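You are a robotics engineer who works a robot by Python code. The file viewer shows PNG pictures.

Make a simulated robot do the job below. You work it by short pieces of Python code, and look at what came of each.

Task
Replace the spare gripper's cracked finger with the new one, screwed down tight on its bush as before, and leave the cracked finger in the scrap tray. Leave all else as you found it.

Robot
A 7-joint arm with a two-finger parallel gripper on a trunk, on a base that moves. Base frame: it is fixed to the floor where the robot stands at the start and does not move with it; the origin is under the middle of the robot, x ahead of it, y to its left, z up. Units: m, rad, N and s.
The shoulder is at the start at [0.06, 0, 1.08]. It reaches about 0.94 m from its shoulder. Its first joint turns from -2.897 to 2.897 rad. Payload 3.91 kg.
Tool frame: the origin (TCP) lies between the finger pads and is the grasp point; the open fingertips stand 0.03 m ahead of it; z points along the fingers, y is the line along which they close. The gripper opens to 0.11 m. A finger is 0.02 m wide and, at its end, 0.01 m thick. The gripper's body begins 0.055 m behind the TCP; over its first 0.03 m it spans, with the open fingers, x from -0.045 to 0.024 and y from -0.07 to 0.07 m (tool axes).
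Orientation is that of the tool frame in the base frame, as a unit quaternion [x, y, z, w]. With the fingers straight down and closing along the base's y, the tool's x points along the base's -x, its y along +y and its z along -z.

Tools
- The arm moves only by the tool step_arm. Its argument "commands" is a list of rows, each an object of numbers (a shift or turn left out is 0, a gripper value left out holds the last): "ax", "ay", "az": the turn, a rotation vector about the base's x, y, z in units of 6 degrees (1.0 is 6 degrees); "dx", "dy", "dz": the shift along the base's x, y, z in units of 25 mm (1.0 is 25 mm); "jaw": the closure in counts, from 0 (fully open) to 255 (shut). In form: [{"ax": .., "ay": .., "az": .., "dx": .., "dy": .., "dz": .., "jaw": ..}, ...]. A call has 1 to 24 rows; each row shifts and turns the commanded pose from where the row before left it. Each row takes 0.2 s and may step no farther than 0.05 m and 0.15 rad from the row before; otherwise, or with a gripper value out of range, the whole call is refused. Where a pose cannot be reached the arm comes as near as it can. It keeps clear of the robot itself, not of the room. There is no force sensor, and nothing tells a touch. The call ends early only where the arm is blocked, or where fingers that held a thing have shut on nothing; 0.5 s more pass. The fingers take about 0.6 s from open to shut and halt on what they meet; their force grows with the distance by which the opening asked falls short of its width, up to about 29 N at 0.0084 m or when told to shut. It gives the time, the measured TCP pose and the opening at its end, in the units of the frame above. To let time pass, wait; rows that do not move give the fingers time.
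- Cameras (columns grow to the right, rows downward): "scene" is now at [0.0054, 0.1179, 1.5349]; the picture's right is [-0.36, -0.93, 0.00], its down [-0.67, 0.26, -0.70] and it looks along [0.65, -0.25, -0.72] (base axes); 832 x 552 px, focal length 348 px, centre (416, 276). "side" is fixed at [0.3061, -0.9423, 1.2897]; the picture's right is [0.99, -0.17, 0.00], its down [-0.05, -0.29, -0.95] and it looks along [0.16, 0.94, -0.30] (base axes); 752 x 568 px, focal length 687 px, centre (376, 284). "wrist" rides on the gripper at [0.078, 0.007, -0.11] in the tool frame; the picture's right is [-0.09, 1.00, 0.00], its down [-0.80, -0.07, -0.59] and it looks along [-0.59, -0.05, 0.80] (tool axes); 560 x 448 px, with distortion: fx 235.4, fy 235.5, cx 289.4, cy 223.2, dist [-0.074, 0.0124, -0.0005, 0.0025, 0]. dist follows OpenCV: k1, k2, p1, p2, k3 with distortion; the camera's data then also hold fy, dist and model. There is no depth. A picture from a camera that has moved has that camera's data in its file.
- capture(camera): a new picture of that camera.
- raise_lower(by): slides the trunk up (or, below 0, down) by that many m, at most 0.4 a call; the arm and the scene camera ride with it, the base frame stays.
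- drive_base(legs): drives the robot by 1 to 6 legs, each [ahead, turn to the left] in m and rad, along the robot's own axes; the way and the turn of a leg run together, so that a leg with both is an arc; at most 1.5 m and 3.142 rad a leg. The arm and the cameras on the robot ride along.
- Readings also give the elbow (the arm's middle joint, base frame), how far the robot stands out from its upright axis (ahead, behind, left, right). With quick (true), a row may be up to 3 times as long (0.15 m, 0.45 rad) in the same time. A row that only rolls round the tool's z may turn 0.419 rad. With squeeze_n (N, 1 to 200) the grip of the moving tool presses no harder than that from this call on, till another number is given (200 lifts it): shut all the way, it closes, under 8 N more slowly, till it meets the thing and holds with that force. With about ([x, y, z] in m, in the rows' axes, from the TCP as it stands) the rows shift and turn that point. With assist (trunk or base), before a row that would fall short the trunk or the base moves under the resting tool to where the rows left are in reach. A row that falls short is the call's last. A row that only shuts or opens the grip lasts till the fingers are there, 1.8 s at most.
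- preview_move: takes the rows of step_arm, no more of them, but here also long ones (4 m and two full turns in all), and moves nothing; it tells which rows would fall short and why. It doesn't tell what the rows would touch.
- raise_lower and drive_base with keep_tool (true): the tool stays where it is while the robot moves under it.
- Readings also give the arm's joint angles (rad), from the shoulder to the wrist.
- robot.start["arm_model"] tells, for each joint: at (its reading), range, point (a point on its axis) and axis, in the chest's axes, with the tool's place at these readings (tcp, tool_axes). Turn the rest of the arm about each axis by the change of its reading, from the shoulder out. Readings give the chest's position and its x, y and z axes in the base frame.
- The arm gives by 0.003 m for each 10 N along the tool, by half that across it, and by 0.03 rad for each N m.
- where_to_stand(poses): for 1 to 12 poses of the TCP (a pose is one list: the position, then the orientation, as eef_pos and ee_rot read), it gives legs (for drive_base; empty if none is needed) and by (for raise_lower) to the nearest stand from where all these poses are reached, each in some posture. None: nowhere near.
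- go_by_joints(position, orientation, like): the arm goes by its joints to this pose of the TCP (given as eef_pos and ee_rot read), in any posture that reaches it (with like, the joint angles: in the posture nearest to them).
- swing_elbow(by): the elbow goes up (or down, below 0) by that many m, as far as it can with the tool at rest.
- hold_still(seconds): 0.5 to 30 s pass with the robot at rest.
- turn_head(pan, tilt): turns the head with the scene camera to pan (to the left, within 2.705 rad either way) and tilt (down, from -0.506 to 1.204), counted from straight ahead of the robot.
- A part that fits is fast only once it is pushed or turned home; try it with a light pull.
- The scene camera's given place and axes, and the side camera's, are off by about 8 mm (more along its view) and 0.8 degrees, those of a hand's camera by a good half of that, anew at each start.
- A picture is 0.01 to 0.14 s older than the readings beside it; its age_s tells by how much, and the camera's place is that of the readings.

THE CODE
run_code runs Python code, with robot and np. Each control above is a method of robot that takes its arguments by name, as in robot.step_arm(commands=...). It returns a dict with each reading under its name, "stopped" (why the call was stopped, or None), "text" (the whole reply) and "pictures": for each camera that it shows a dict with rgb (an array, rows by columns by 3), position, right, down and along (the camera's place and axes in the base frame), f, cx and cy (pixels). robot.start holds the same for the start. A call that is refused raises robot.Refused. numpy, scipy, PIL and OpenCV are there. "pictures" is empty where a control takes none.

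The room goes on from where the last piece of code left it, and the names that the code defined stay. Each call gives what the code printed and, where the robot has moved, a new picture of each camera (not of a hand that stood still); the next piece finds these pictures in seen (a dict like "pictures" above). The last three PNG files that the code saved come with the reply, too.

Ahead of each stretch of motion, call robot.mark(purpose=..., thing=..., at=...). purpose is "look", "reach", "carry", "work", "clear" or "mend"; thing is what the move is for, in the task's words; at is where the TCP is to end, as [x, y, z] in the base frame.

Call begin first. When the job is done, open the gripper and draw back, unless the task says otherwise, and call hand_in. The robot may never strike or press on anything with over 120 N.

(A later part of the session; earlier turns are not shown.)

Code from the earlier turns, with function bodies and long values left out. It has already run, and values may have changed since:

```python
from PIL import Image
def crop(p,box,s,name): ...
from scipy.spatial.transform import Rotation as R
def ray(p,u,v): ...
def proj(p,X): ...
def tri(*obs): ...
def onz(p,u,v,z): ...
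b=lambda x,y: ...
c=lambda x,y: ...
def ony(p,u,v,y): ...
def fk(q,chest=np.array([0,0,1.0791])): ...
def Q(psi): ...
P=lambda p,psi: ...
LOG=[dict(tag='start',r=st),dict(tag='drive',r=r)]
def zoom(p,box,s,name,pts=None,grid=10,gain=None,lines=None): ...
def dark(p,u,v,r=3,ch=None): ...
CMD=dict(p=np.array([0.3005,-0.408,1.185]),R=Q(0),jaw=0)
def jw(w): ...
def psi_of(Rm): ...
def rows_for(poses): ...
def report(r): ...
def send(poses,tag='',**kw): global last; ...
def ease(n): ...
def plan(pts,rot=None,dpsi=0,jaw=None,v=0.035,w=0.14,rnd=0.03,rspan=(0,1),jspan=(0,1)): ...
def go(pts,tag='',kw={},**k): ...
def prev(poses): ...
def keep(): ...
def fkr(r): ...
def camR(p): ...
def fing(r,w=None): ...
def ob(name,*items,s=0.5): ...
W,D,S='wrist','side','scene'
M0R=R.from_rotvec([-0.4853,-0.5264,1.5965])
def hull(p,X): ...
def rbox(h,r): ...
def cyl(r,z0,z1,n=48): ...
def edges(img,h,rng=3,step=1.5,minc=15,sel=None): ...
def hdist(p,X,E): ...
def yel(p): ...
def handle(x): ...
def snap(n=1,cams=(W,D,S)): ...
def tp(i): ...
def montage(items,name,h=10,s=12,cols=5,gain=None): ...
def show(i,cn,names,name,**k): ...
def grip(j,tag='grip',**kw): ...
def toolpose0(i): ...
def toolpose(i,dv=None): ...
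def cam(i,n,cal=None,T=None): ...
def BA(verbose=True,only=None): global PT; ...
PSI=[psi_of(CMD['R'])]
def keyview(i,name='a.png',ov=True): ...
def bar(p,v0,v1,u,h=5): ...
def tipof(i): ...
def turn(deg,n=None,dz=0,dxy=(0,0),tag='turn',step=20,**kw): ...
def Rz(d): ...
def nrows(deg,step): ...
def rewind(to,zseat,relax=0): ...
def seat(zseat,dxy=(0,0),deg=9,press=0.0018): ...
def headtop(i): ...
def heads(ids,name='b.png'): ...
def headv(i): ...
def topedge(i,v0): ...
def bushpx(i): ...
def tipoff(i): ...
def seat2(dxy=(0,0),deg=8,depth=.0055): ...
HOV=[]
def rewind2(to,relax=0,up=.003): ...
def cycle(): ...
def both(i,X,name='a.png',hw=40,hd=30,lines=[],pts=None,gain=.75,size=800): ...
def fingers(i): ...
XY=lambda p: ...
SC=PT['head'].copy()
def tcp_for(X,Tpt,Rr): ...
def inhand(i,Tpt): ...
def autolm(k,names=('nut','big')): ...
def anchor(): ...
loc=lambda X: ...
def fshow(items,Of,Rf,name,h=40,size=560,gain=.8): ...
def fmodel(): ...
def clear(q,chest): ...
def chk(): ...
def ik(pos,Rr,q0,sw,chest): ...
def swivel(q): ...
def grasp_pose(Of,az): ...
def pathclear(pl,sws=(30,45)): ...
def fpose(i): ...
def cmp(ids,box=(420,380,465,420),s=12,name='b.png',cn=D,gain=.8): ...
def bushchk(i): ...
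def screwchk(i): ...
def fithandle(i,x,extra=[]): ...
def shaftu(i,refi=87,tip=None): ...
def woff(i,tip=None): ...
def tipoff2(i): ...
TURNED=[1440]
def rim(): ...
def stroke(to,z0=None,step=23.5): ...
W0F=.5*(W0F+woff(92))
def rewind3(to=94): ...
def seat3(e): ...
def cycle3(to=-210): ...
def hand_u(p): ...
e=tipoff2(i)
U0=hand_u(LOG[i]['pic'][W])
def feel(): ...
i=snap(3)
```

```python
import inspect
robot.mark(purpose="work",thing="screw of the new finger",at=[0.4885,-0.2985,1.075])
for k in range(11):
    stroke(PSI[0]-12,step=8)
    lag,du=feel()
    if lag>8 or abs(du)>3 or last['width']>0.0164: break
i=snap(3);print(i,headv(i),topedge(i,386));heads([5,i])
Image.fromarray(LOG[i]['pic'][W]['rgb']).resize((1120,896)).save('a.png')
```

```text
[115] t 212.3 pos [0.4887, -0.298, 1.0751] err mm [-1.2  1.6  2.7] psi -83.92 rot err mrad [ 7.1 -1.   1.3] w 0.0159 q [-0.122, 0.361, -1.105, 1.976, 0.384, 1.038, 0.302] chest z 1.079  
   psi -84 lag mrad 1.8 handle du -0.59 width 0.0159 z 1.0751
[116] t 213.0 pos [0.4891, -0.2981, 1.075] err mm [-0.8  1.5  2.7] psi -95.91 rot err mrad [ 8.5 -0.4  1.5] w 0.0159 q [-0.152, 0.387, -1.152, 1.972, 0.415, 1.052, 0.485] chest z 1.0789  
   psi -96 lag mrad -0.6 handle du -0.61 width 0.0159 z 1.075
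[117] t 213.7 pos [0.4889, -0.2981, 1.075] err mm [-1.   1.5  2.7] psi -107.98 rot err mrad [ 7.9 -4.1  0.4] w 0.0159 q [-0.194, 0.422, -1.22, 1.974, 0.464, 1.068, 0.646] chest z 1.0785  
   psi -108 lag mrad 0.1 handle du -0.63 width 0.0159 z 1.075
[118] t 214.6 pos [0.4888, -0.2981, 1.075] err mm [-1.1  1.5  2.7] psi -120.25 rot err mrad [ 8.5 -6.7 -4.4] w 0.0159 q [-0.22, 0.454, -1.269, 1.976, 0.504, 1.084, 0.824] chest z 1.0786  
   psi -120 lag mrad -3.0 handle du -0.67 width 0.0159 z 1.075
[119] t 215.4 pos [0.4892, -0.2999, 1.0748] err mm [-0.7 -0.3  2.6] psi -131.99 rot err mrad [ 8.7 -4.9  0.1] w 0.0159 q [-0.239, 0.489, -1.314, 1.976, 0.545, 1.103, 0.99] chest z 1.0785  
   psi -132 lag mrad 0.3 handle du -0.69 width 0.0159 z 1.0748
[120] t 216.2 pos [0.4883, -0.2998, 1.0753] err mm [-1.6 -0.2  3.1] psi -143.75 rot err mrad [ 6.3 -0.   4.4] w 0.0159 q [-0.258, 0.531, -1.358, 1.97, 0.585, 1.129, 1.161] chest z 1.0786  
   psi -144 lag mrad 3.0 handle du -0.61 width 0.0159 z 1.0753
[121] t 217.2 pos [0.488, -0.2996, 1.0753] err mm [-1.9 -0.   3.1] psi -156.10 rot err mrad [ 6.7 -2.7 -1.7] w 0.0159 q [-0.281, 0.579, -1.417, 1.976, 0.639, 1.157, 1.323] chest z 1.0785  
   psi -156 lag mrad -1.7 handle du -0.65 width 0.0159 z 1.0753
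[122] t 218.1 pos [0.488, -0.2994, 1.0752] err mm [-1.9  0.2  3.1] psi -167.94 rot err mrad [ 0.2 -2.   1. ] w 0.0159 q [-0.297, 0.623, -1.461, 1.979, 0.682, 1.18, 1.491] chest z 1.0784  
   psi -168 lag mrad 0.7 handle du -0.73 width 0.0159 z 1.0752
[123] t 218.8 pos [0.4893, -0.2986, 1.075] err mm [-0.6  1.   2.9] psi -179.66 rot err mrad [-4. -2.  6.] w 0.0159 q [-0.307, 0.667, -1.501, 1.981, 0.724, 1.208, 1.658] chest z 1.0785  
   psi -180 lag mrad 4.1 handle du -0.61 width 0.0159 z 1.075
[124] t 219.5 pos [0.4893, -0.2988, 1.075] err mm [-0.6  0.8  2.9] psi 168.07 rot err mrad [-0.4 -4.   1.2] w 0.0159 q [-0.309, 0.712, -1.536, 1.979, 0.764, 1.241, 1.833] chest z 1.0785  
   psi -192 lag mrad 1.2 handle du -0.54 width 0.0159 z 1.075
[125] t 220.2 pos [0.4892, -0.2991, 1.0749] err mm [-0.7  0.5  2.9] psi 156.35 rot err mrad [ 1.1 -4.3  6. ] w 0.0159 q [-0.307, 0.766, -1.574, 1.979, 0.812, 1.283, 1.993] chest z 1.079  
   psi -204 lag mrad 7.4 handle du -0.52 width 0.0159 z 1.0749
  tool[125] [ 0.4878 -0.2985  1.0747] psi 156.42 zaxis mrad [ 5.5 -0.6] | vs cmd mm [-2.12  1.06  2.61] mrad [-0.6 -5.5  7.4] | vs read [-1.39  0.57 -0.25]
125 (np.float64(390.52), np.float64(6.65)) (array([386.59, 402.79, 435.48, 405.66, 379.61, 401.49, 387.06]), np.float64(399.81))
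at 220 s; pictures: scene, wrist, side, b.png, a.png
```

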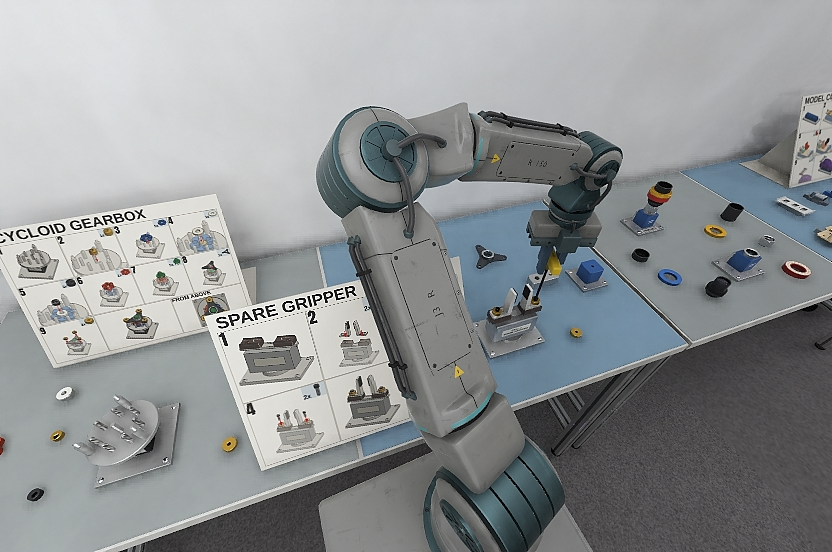

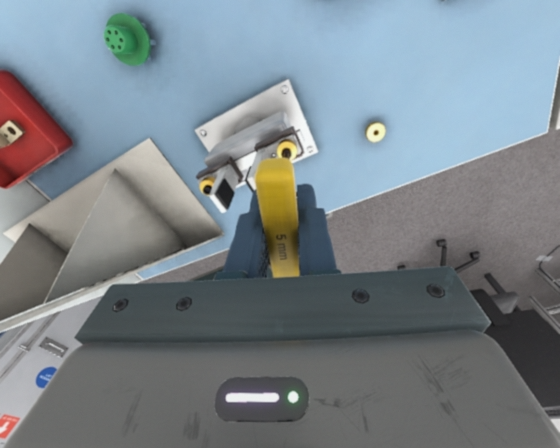

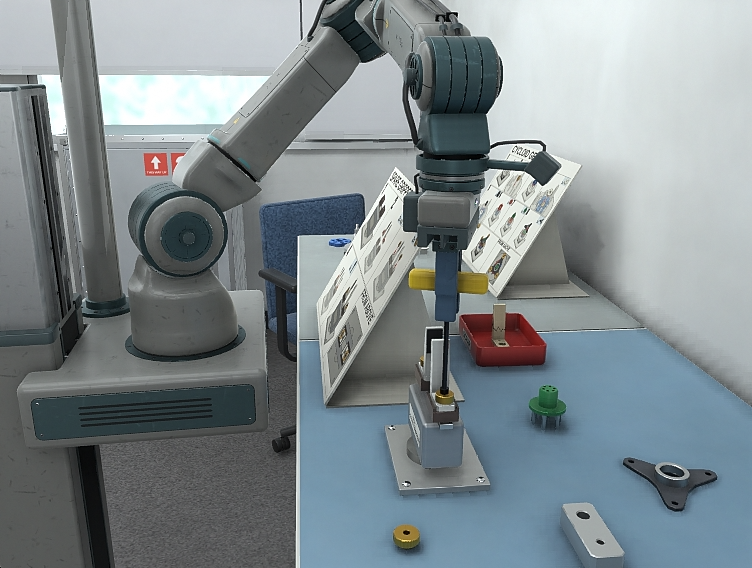

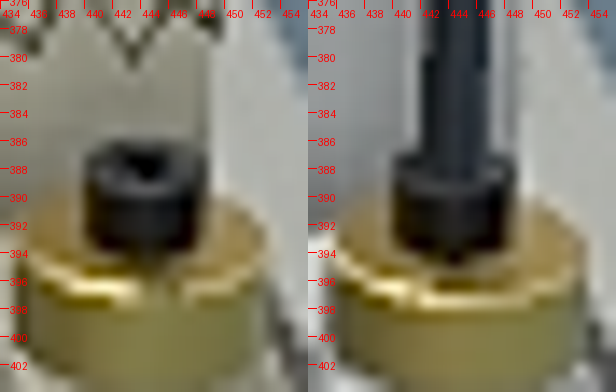

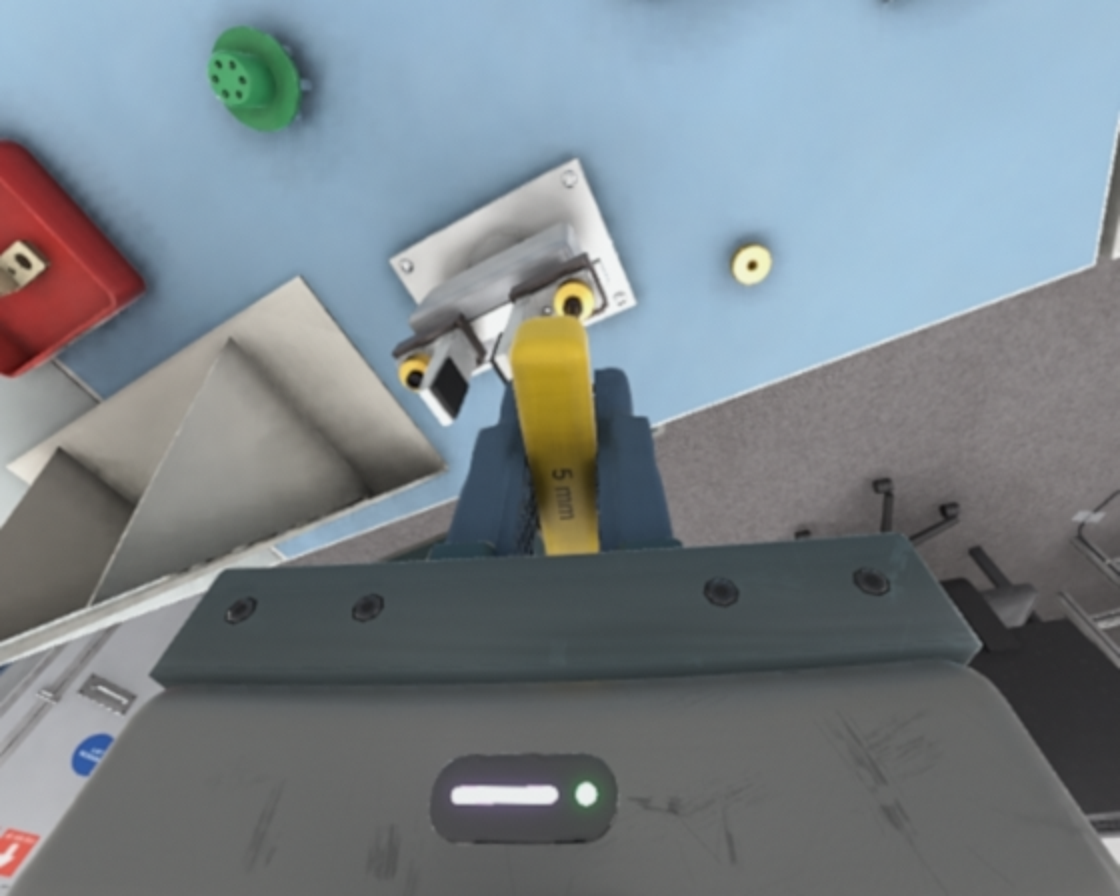

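```python
for k in range(3):
    stroke(PSI[0]-12,step=8)
    lag,du=feel()
    if lag>12 or abs(du)>3 or last['width']>0.0164: break
i=snap(3);print(i,headv(i));heads([5,125,i])
Image.fromarray(LOG[i]['pic'][W]['rgb']).resize((1120,896)).save('a.png')
```

```text
[126] t 220.9 pos [0.4897, -0.2991, 1.074] err mm [-0.2  0.5  2. ] psi 144.36 rot err mrad [ 1.9 -0.6  6.3] w 0.0159 q [-0.304, 0.812, -1.604, 1.976, 0.846, 1.321, 2.173] chest z 1.079  
   psi -216 lag mrad 5.7 handle du -0.47 width 0.0159 z 1.074
[127] t 221.6 pos [0.4895, -0.2994, 1.074] err mm [-0.4  0.2  2. ] psi 132.71 rot err mrad [ 3.7 -1.6 12.5] w 0.0159 q [-0.298, 0.852, -1.632, 1.976, 0.88, 1.356, 2.346] chest z 1.0789  
   psi -228 lag mrad 10.5 handle du -0.50 width 0.0159 z 1.074
[128] t 222.4 pos [0.4894, -0.2993, 1.074] err mm [-0.5  0.3  2.1] psi 120.67 rot err mrad [ 1.7 -1.  11.6] w 0.0159 q [-0.295, 0.908, -1.67, 1.974, 0.92, 1.403, 2.517] chest z 1.0796  
   psi -240 lag mrad 11.5 handle du -0.69 width 0.0159 z 1.074
  tool[128] [ 0.4886 -0.2988  1.0742] psi 120.66 zaxis mrad [3.9 1.5] | vs cmd mm [-1.29  0.8   2.3 ] mrad [ 1.5 -3.9 11.5] | vs read [-0.76  0.52  0.24]
128 (np.float64(390.62), np.float64(6.95))
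at 222 s; pictures: scene, wrist, side, b.png, a.png
```

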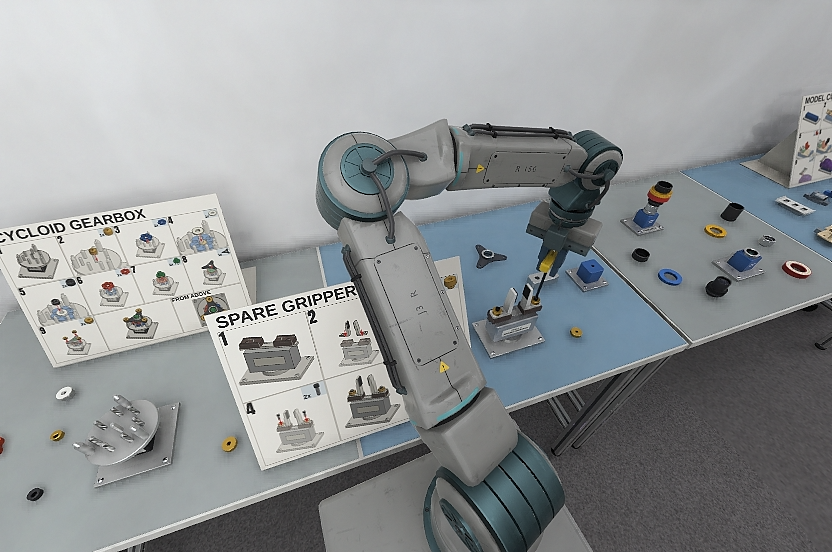

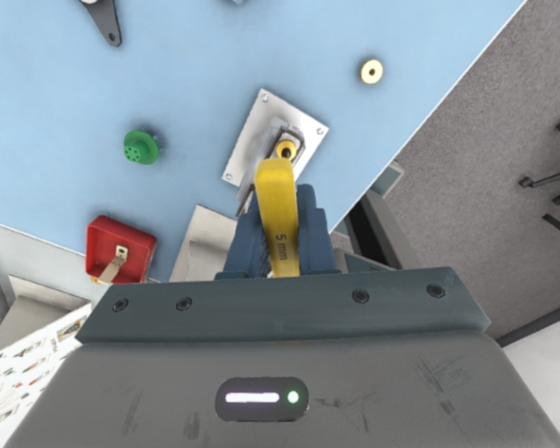

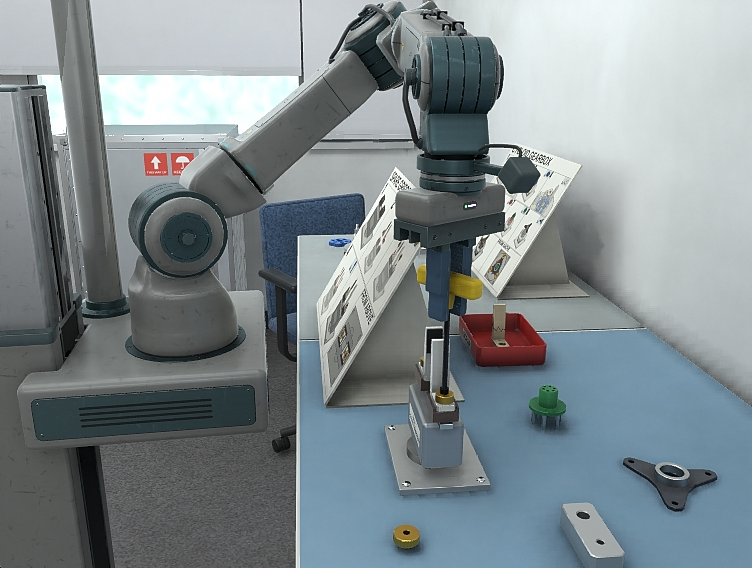

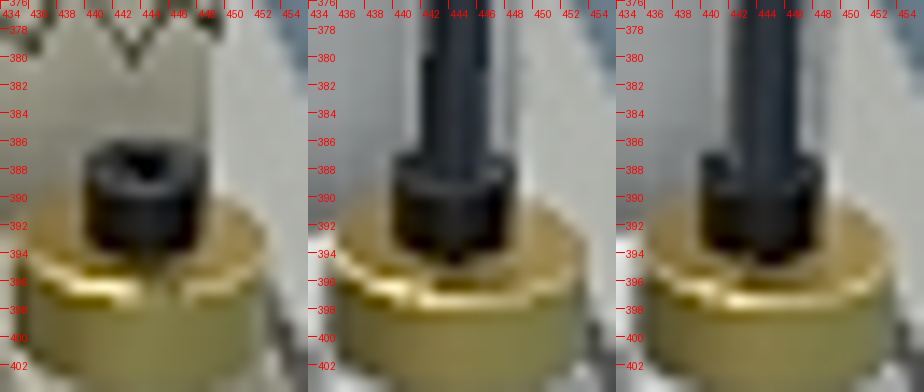

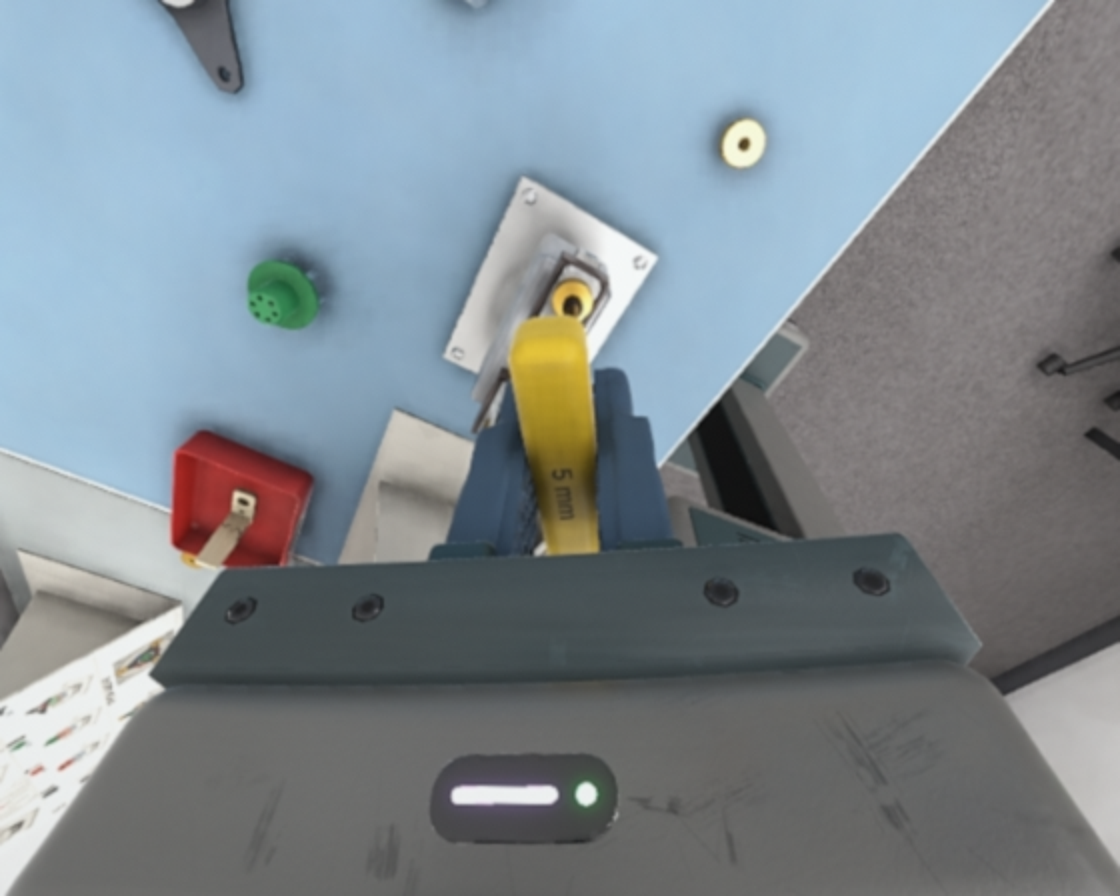

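```python
for k,L in enumerate(LOG):
    r=L['r']
    if 'cR' not in L: continue
    Rm=R.from_quat(r['ee_rot']);e=(Rm*L['cR'].inv()).as_rotvec()*1e3
    q=r.get('joints',r.get('joint_angles',None))
    if q is None:
        q=[v for kk,v in r.items() if 'joint' in kk][0]
    s=''
    if 'pic' in L:
        t,Rt=toolpose(k);s='cam z %.4f lag %.1f du %.2f hv %s'%(t[2],(Rt*L['cR'].inv()).as_rotvec()[2]*1e3,(hand_u(L['pic'][W])-U0) if abs(r['width']-.0159)<.001 else 0,headv(k) if D in L['pic'] else '')
    if abs(r['width']-.0159)<.001: print(k,L['tag'],'z %.4f cz %.4f'%(r['eef_pos'][2],L['cp'][2]),'lag %.1f'%e[2],'q7 %.2f'%q[6],r['width'],s.replace('np.float64',''))
```

```text
4 grip z 0.9607 cz 0.9606 lag -4.0 q7 0.29 0.0164 cam z 0.9605 lag -2.7 du -0.97 hv ((390.7), (7.23))
5 keycarry z 1.0942 cz 1.0950 lag -4.9 q7 1.04 0.016 cam z 1.0942 lag -5.9 du 0.19 hv ((390.57), (7.06))
6 hover z 1.0843 cz 1.0840 lag -6.8 q7 2.24 0.016 cam z 1.0839 lag -8.8 du -0.01 hv ((389.05), (8.13))
7 insert z 1.0802 cz 1.0774 lag -6.1 q7 2.23 0.016 cam z 1.0798 lag -4.7 du -0.03 hv ((390.37), (6.97))
8 turn z 1.0782 cz 1.0774 lag -4.7 q7 2.07 0.016 cam z 1.0783 lag -3.4 du -0.25 hv ((390.36), (7.03))
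9 turn z 1.0773 cz 1.0744 lag -3.2 q7 2.05 0.016 
10 turn z 1.0773 cz 1.0744 lag -5.1 q7 1.77 0.016 cam z 1.0769 lag -7.7 du -0.34 hv ((390.38), (6.79))
11 turn z 1.0784 cz 1.0756 lag 0.0 q7 -2.59 0.016 cam z 1.0781 lag -0.3 du 0.62 hv ((389.88), (7.55))
12 rewind z 1.0845 cz 1.0845 lag -2.4 q7 2.16 0.016 cam z 1.0842 lag -3.0 du -0.08 hv ((389.16), (8.01))
13 seat z 1.0771 cz 1.0765 lag -4.1 q7 2.03 0.016 
14 turn z 1.0780 cz 1.0774 lag 2.8 q7 -2.59 0.016 cam z 1.0780 lag 2.9 du 0.49 hv ((389.15), (7.43))
15 rewind z 1.0858 cz 1.0852 lag -2.4 q7 2.19 0.016 cam z 1.0858 lag -2.6 du -0.16 hv ((388.81), (7.57))
16 seat z 1.0790 cz 1.0770 lag -6.5 q7 2.06 0.016 
17 turn z 1.0797 cz 1.0777 lag 2.8 q7 -2.58 0.016 cam z 1.0800 lag 0.4 du 0.56 hv ((388.51), (7.68))
18 rewind z 1.0881 cz 1.0859 lag 0.1 q7 2.24 0.016 
19 seat z 1.0789 cz 1.0777 lag -4.1 q7 2.11 0.016 
20 turn z 1.0807 cz 1.0784 lag -1.5 q7 -2.57 0.016 cam z 1.0808 lag -2.2 du 0.56 hv ((388.04), (7.81))
21 rewind z 1.0896 cz 1.0866 lag 0.1 q7 2.31 0.016 
22 seat z 1.0834 cz 1.0784 lag -6.5 q7 2.17 0.016 cam z 1.0840 lag -8.1 du -0.20 hv ((386.33), (10.06))
23 relift z 1.0873 cz 1.0855 lag -2.8 q7 2.29 0.016 cam z 1.0874 lag -3.6 du -0.13 hv ((388.02), (7.66))
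24 seat z 1.0807 cz 1.0778 lag -4.1 q7 2.17 0.016 
25 turn z 1.0816 cz 1.0787 lag -7.1 q7 -2.53 0.016 cam z 1.0815 lag -7.2 du 0.56 hv ((387.6), (7.79))
26 rewind z 1.0871 cz 1.0872 lag -4.7 q7 2.35 0.016 cam z 1.0873 lag -5.1 du -0.14 hv ((387.34), (7.52))
27 seat z 1.0840 cz 1.0787 lag -8.5 q7 2.24 0.016 cam z 1.0839 lag -7.4 du -0.20 hv ((387.4), (7.54))
28 find z 1.0815 cz 1.0817 lag -4.6 q7 2.01 0.016 
29 stroke z 1.0812 cz 1.0813 lag -5.7 q7 -2.54 0.016 cam z 1.0811 lag -4.9 du 0.41 hv ((387.66), (6.65))
30 lift z 1.0906 cz 1.0900 lag -2.3 q7 -2.52 0.016 cam z 1.0904 lag -3.2 du 0.43 hv ((387.79), (6.44))
31 keyback z 1.0207 cz 1.0204 lag -2.2 q7 -2.64 0.016 cam z 1.0211 lag -2.6 du 0.20 hv ((388.0), (6.35))
32 keyin z 1.0111 cz 1.0107 lag -0.8 q7 -2.64 0.016 
33 keyin z 0.9755 cz 0.9725 lag -0.8 q7 -2.65 0.016 cam z 0.9753 lag -3.6 du 0.09 hv ((387.98), (6.39))
78 screwdown z 0.9016 cz 0.9021 lag -3.8 q7 -2.67 0.0165 cam z 0.9019 lag -4.9 du 1.73 hv ((394.3), (0.65))
89 gripkey z 0.9728 cz 0.9725 lag -0.8 q7 -2.68 0.0159 cam z 0.9722 lag -1.3 du -0.17 hv ((387.7), (7.8))
90 keycarry z 1.0965 cz 1.0940 lag 0.0 q7 -2.55 0.0159 cam z 1.0968 lag -1.8 du -0.00 hv ((387.82), (7.78))
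91 hover z 1.0830 cz 1.0842 lag -1.5 q7 -2.56 0.0159 cam z 1.0828 lag -2.5 du 0.02 hv ((387.56), (7.73))
92 seat z 1.0789 cz 1.0795 lag -1.5 q7 -2.56 0.0159 cam z 1.0786 lag -1.7 du 0.04 hv ((387.53), (7.73))
93 stroke z 1.0772 cz 1.0761 lag -2.2 q7 2.18 0.0159 cam z 1.0776 lag -4.5 du -0.32 hv ((388.29), (7.91))
94 rewind z 1.0843 cz 1.0844 lag -3.3 q7 -2.54 0.0159 cam z 1.0838 lag -3.8 du -0.04 hv ((387.59), (9.16))
95 seat z 1.0788 cz 1.0782 lag -7.6 q7 -2.53 0.0159 
96 stroke z 1.0777 cz 1.0752 lag 3.6 q7 2.16 0.0159 cam z 1.0772 lag 1.5 du -0.41 hv ((389.01), (7.75))
97 rewind z 1.0837 cz 1.0835 lag -1.9 q7 -2.53 0.0159 cam z 1.0834 lag -3.8 du -0.00 hv ((389.07), (7.73))
98 seat z 1.0802 cz 1.0773 lag -1.9 q7 -2.53 0.0159 
99 find z 1.0775 cz 1.0773 lag -6.1 q7 -2.33 0.0159 
100 stroke z 1.0750 cz 1.0744 lag 1.6 q7 2.13 0.0159 cam z 1.0761 lag 1.5 du -0.33 hv ((389.44), (7.64))
101 rewind z 1.0813 cz 1.0827 lag -3.3 q7 -2.54 0.0159 cam z 1.0819 lag -1.3 du -0.04 hv ((388.37), (8.87))
102 seat z 1.0777 cz 1.0765 lag -3.3 q7 -2.54 0.0159 
103 stroke z 1.0739 cz 1.0736 lag -6.6 q7 2.11 0.0159 cam z 1.0749 lag -7.7 du -0.32 hv ((390.25), (7.5))
104 rewind z 1.0809 cz 1.0819 lag -0.5 q7 -2.54 0.0159 cam z 1.0812 lag -2.1 du 0.00 hv ((389.05), (9.21))
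105 seat z 1.0767 cz 1.0757 lag -3.3 q7 -2.55 0.0159 
106 stroke z 1.0758 cz 1.0727 lag -4.7 q7 -1.66 0.0159 
107 stroke z 1.0758 cz 1.0727 lag -2.1 q7 -1.43 0.0159 
108 stroke z 1.0757 cz 1.0726 lag 0.8 q7 -1.20 0.0159 
109 stroke z 1.0757 cz 1.0726 lag -3.1 q7 -0.96 0.0159 
110 stroke z 1.0757 cz 1.0726 lag -5.7 q7 -0.75 0.0159 
111 stroke z 1.0756 cz 1.0725 lag -2.2 q7 -0.52 0.0159 
112 stroke z 1.0756 cz 1.0725 lag 1.0 q7 -0.30 0.0159 
113 stroke z 1.0751 cz 1.0724 lag -2.7 q7 -0.09 0.0159 
114 stroke z 1.0751 cz 1.0724 lag -3.2 q7 0.12 0.0159 cam z 1.0750 lag -2.9 du -1.35 hv ((390.48), (7.45))
115 stroke z 1.0751 cz 1.0724 lag 1.3 q7 0.30 0.0159 
116 stroke z 1.0750 cz 1.0723 lag 1.5 q7 0.48 0.0159 
117 stroke z 1.0750 cz 1.0723 lag 0.4 q7 0.65 0.0159 
118 stroke z 1.0750 cz 1.0723 lag -4.4 q7 0.82 0.0159 
119 stroke z 1.0748 cz 1.0722 lag 0.1 q7 0.99 0.0159 
120 stroke z 1.0753 cz 1.0722 lag 4.4 q7 1.16 0.0159 
121 stroke z 1.0753 cz 1.0722 lag -1.7 q7 1.32 0.0159 
122 stroke z 1.0752 cz 1.0721 lag 1.0 q7 1.49 0.0159 
123 stroke z 1.0750 cz 1.0721 lag 6.0 q7 1.66 0.0159 
124 stroke z 1.0750 cz 1.0721 lag 1.2 q7 1.83 0.0159 
125 stroke z 1.0749 cz 1.0720 lag 6.0 q7 1.99 0.0159 cam z 1.0747 lag 7.4 du -0.53 hv ((390.52), (6.65))
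126 stroke z 1.0740 cz 1.0720 lag 6.3 q7 2.17 0.0159 
127 stroke z 1.0740 cz 1.0720 lag 12.5 q7 2.35 0.0159 
128 stroke z 1.0740 cz 1.0719 lag 11.6 q7 2.52 0.0159 cam z 1.0742 lag 11.5 du -0.68 hv ((390.62), (6.95))
at 222 s; pictures: none, as the robot has not moved
```

```python
ids=[103,114,125,128]
ims=[zoom(LOG[k]['pic'][W],(240,130,330,285),5,None,grid=10) for k in ids]
M=Image.new('RGB',(ims[0].width*4,ims[0].height))
for k,im in enumerate(ims):M.paste(im,(im.width*k,0))
M.save('a.png')
i=snap(12)
cmp([10,103,114,i],box=(428,378,462,425),s=13)
```

```text
tool[128] [ 0.4886 -0.2988  1.0742] psi 120.66 zaxis mrad [3.9 1.5] | vs cmd mm [-1.29  0.8   2.3 ] mrad [ 1.5 -3.9 11.5] | vs read [-0.76  0.52  0.24]
at 222 s; pictures: a.png, b.png
```

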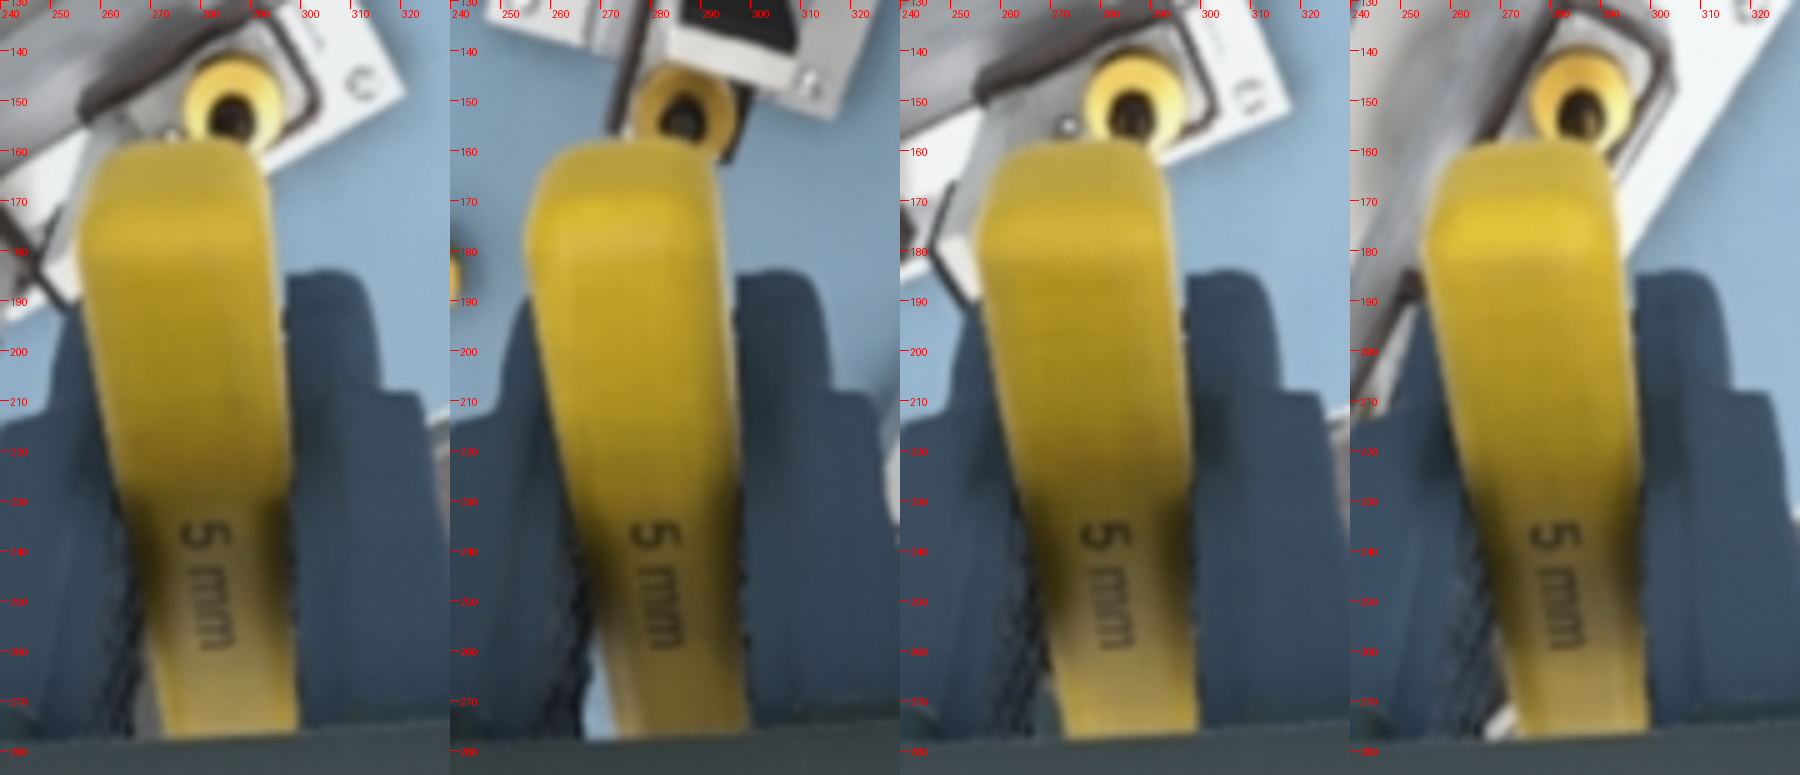

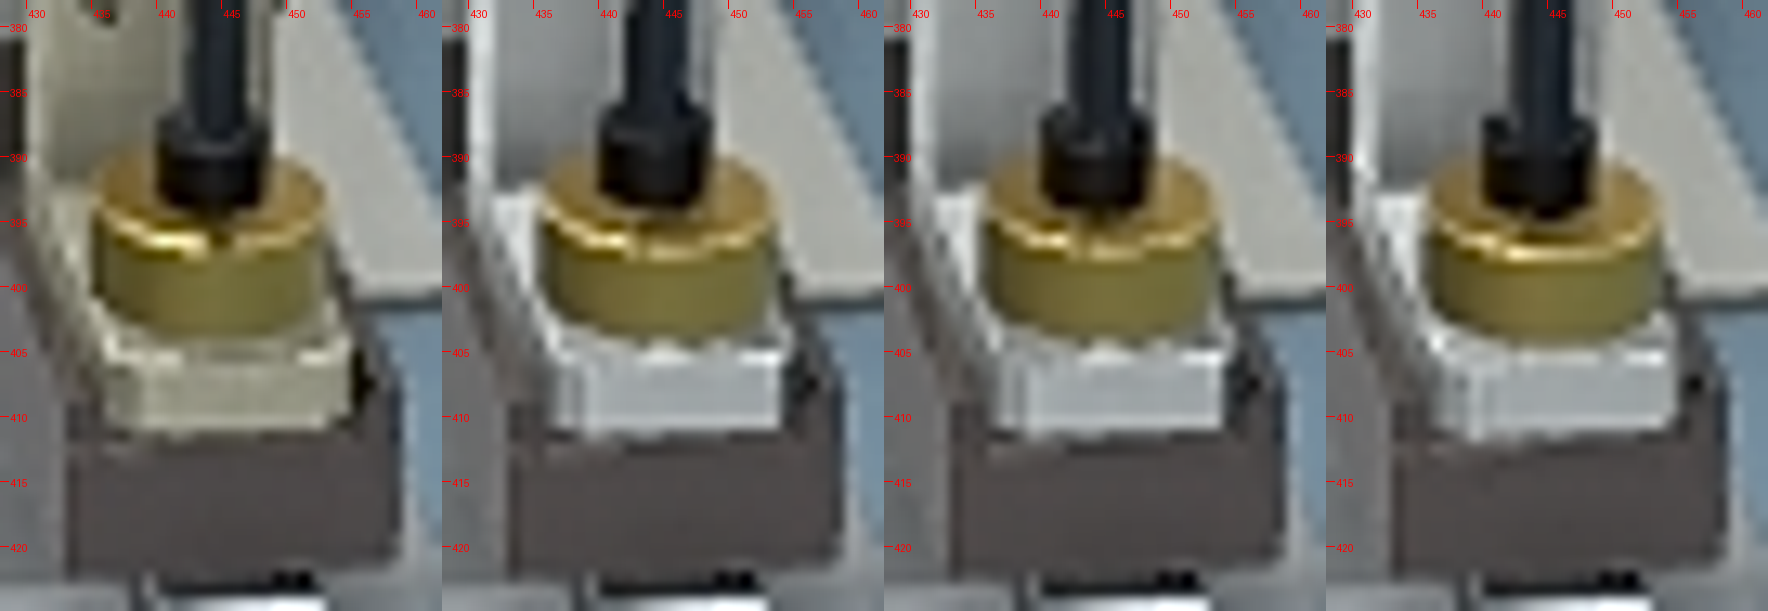

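```python
for k in range(2):
    stroke(PSI[0]-10,step=8)
    lag,du=feel()
    if lag>20 or abs(du)>3 or last['width']>0.0164: break
i=snap(8);print(i,headv(i))
ids=[125,128,i]
ims=[zoom(LOG[k]['pic'][W],(240,130,330,285),5,None,grid=10) for k in ids]
M=Image.new('RGB',(ims[0].width*len(ids),ims[0].height))
for k,im in enumerate(ims):M.paste(im,(im.width*k,0))
M.save('a.png')
cmp([10,125,128,i],box=(428,378,462,425),s=13)
```

```text
[129] t 223.2 pos [0.4893, -0.2987, 1.074] err mm [-0.6  0.9  2.1] psi 110.78 rot err mrad [-1.1 -1.6 13.6] w 0.016 q [-0.295, 0.941, -1.696, 1.979, 0.944, 1.428, 2.669] chest z 1.0795  
   psi -250 lag mrad 12.2 handle du -0.76 width 0.016 z 1.074
[130] t 223.9 pos [0.4892, -0.2988, 1.0739] err mm [-0.7  0.8  2. ] psi 101.03 rot err mrad [ 0.   0.  18.1] w 0.016 q [-0.29, 0.972, -1.717, 1.977, 0.967, 1.457, 2.819] chest z 1.0795  
   psi -260 lag mrad 18.2 handle du -0.85 width 0.016 z 1.0739
  tool[130] [ 0.4884 -0.2986  1.0746] psi 101.05 zaxis mrad [ 2.8 -1.5] | vs cmd mm [-1.56  0.95  2.75] mrad [-1.6 -2.8 18.2] | vs read [-0.83  0.16  0.73]
130 (np.float64(390.49), np.float64(6.73))
at 224 s; pictures: scene, wrist, side, a.png, b.png
```

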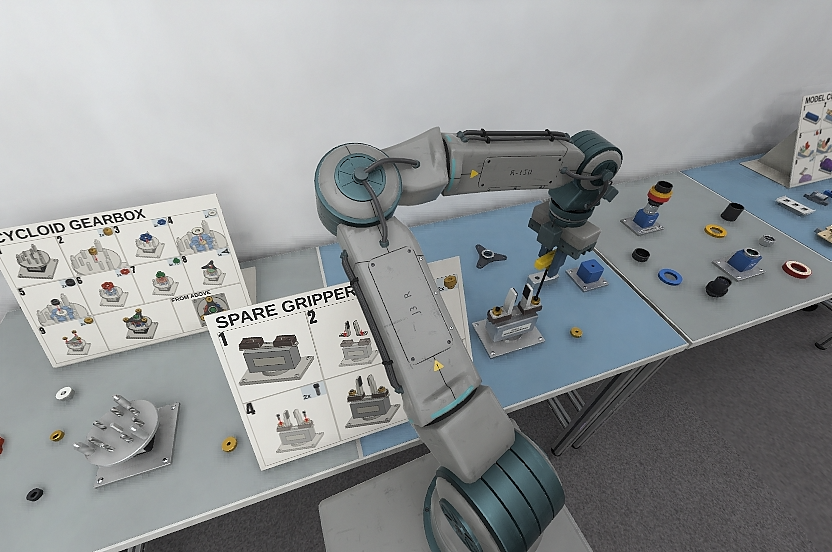

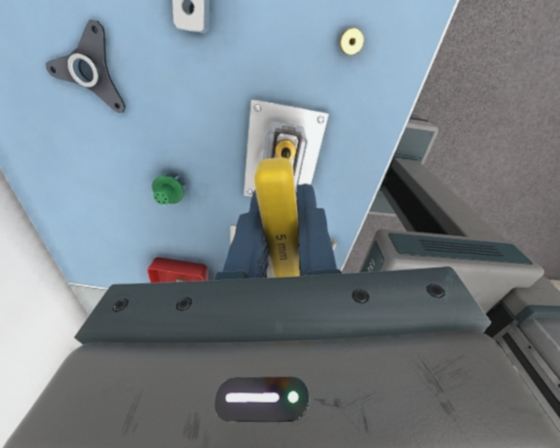

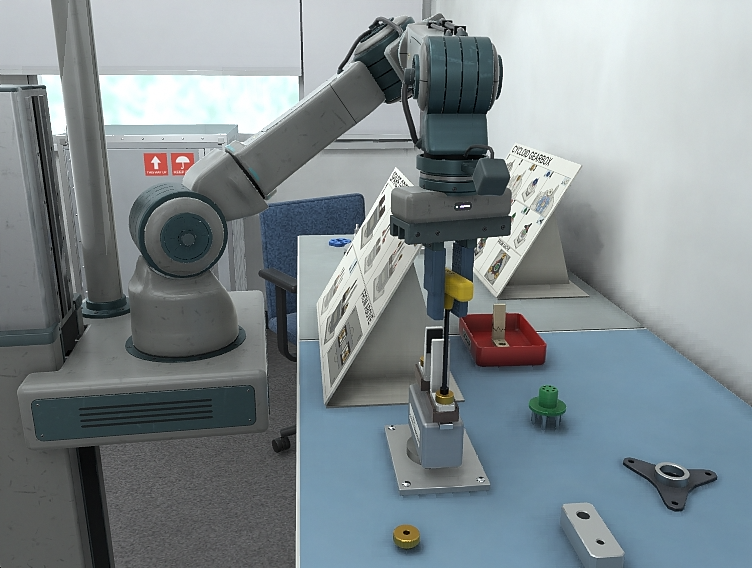

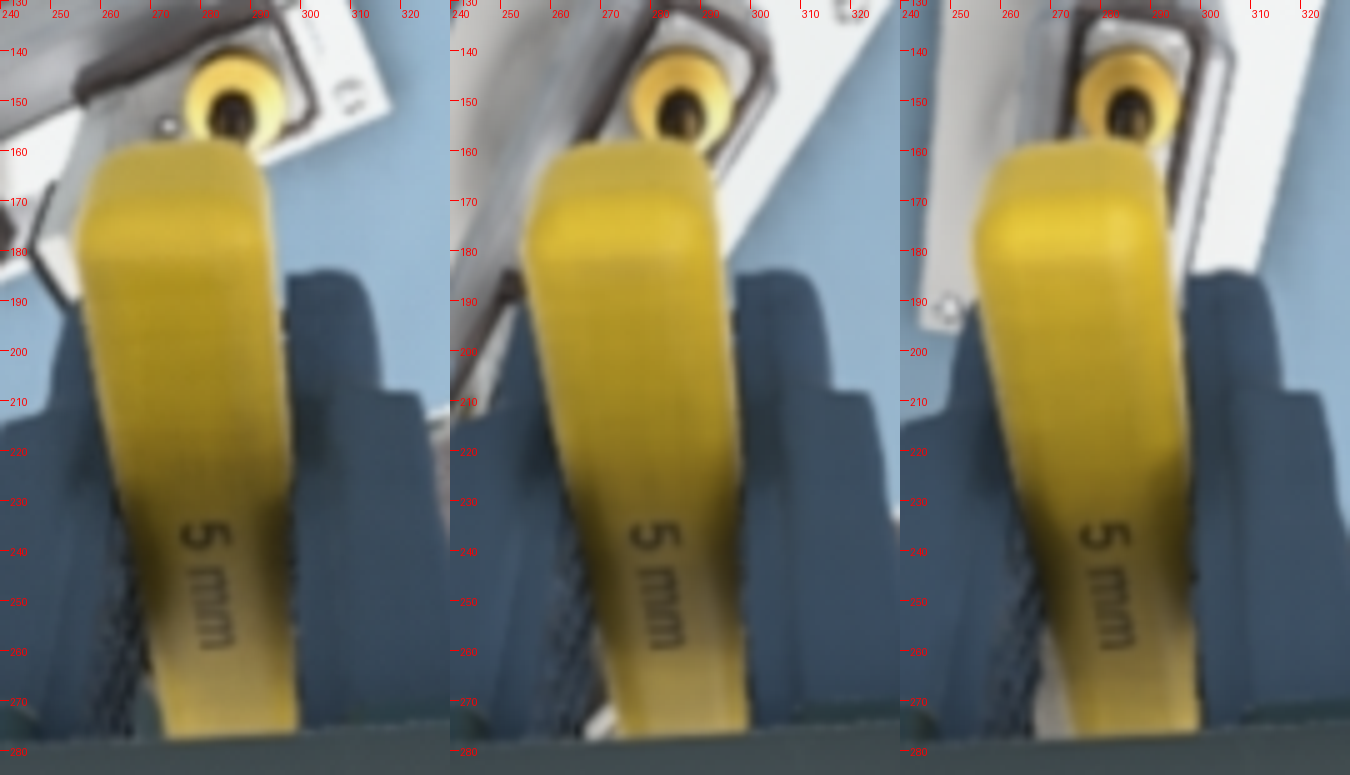

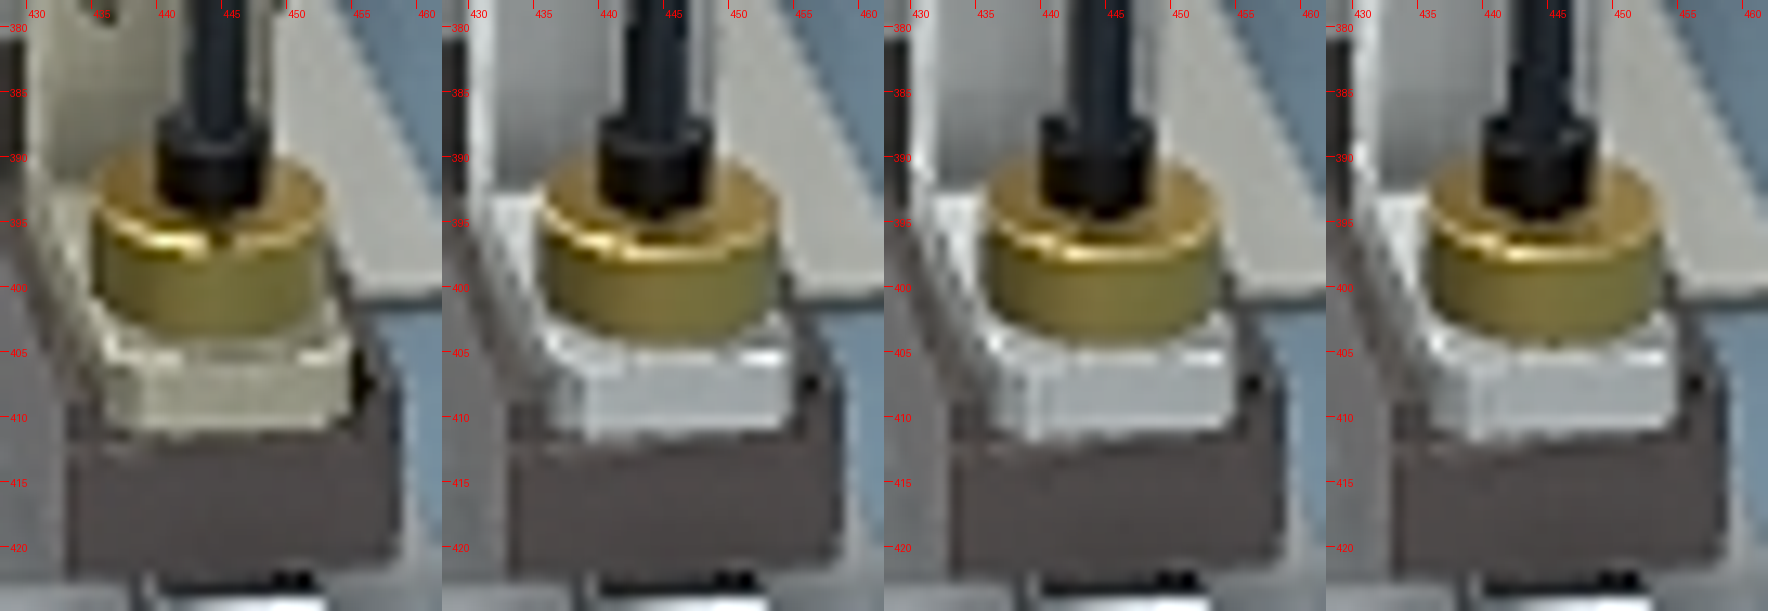

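```python
print({k:v for k,v in last.items() if 'elbow' in k})
TURNED.append(-100)
print('seated tips',[(k,np.round((tipof(k)-SC)*1e3,1)) for k in (103,114,125,128,130)])
robot.mark(purpose="work",thing="screw of the new finger",at=[0.4895,-0.299,1.074])
i=rewind3(-134)
i=snap(10)
print('tip',(tipof(i)-SC)*1e3,'shaftu',shaftu(i),[ (k,shaftu(k)) for k in (114,125,128,130)])
print(topedge(i,386),topedge(5,386),headv(i))
keyview(i);heads([5,i])
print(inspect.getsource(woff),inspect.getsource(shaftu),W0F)
```

```text
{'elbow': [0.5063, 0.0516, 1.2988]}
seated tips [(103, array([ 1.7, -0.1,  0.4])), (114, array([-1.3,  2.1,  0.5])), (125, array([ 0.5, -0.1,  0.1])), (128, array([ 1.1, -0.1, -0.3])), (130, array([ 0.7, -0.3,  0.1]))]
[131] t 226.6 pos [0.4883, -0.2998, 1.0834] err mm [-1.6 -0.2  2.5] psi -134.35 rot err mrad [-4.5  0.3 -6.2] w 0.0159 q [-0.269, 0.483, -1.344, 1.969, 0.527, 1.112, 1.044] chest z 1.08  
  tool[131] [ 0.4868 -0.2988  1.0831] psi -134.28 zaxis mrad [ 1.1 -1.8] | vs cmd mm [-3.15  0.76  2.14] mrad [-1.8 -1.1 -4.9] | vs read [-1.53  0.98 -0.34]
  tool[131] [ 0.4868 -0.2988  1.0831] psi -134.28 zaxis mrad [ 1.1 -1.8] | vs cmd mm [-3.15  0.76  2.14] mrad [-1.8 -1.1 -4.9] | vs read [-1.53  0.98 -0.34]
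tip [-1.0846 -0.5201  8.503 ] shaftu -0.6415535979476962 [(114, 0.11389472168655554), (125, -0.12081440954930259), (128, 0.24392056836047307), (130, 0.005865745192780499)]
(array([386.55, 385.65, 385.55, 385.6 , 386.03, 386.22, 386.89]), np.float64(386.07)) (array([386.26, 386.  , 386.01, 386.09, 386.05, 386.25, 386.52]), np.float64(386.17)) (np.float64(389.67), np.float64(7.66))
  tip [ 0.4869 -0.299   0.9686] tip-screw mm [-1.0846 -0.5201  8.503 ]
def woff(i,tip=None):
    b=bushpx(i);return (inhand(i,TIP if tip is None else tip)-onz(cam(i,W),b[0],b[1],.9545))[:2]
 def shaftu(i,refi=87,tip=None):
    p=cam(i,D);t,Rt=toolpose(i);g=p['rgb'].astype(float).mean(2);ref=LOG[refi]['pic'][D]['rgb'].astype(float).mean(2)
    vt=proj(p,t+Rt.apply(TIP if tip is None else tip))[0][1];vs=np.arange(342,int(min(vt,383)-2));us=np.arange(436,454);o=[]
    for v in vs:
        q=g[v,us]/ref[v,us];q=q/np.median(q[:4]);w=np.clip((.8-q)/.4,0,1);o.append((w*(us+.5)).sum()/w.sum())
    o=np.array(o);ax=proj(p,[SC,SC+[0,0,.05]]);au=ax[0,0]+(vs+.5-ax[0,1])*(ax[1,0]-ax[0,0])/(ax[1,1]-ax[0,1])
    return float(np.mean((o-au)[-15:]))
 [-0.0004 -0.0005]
at 227 s; pictures: scene, wrist, side, a.png, b.png
```

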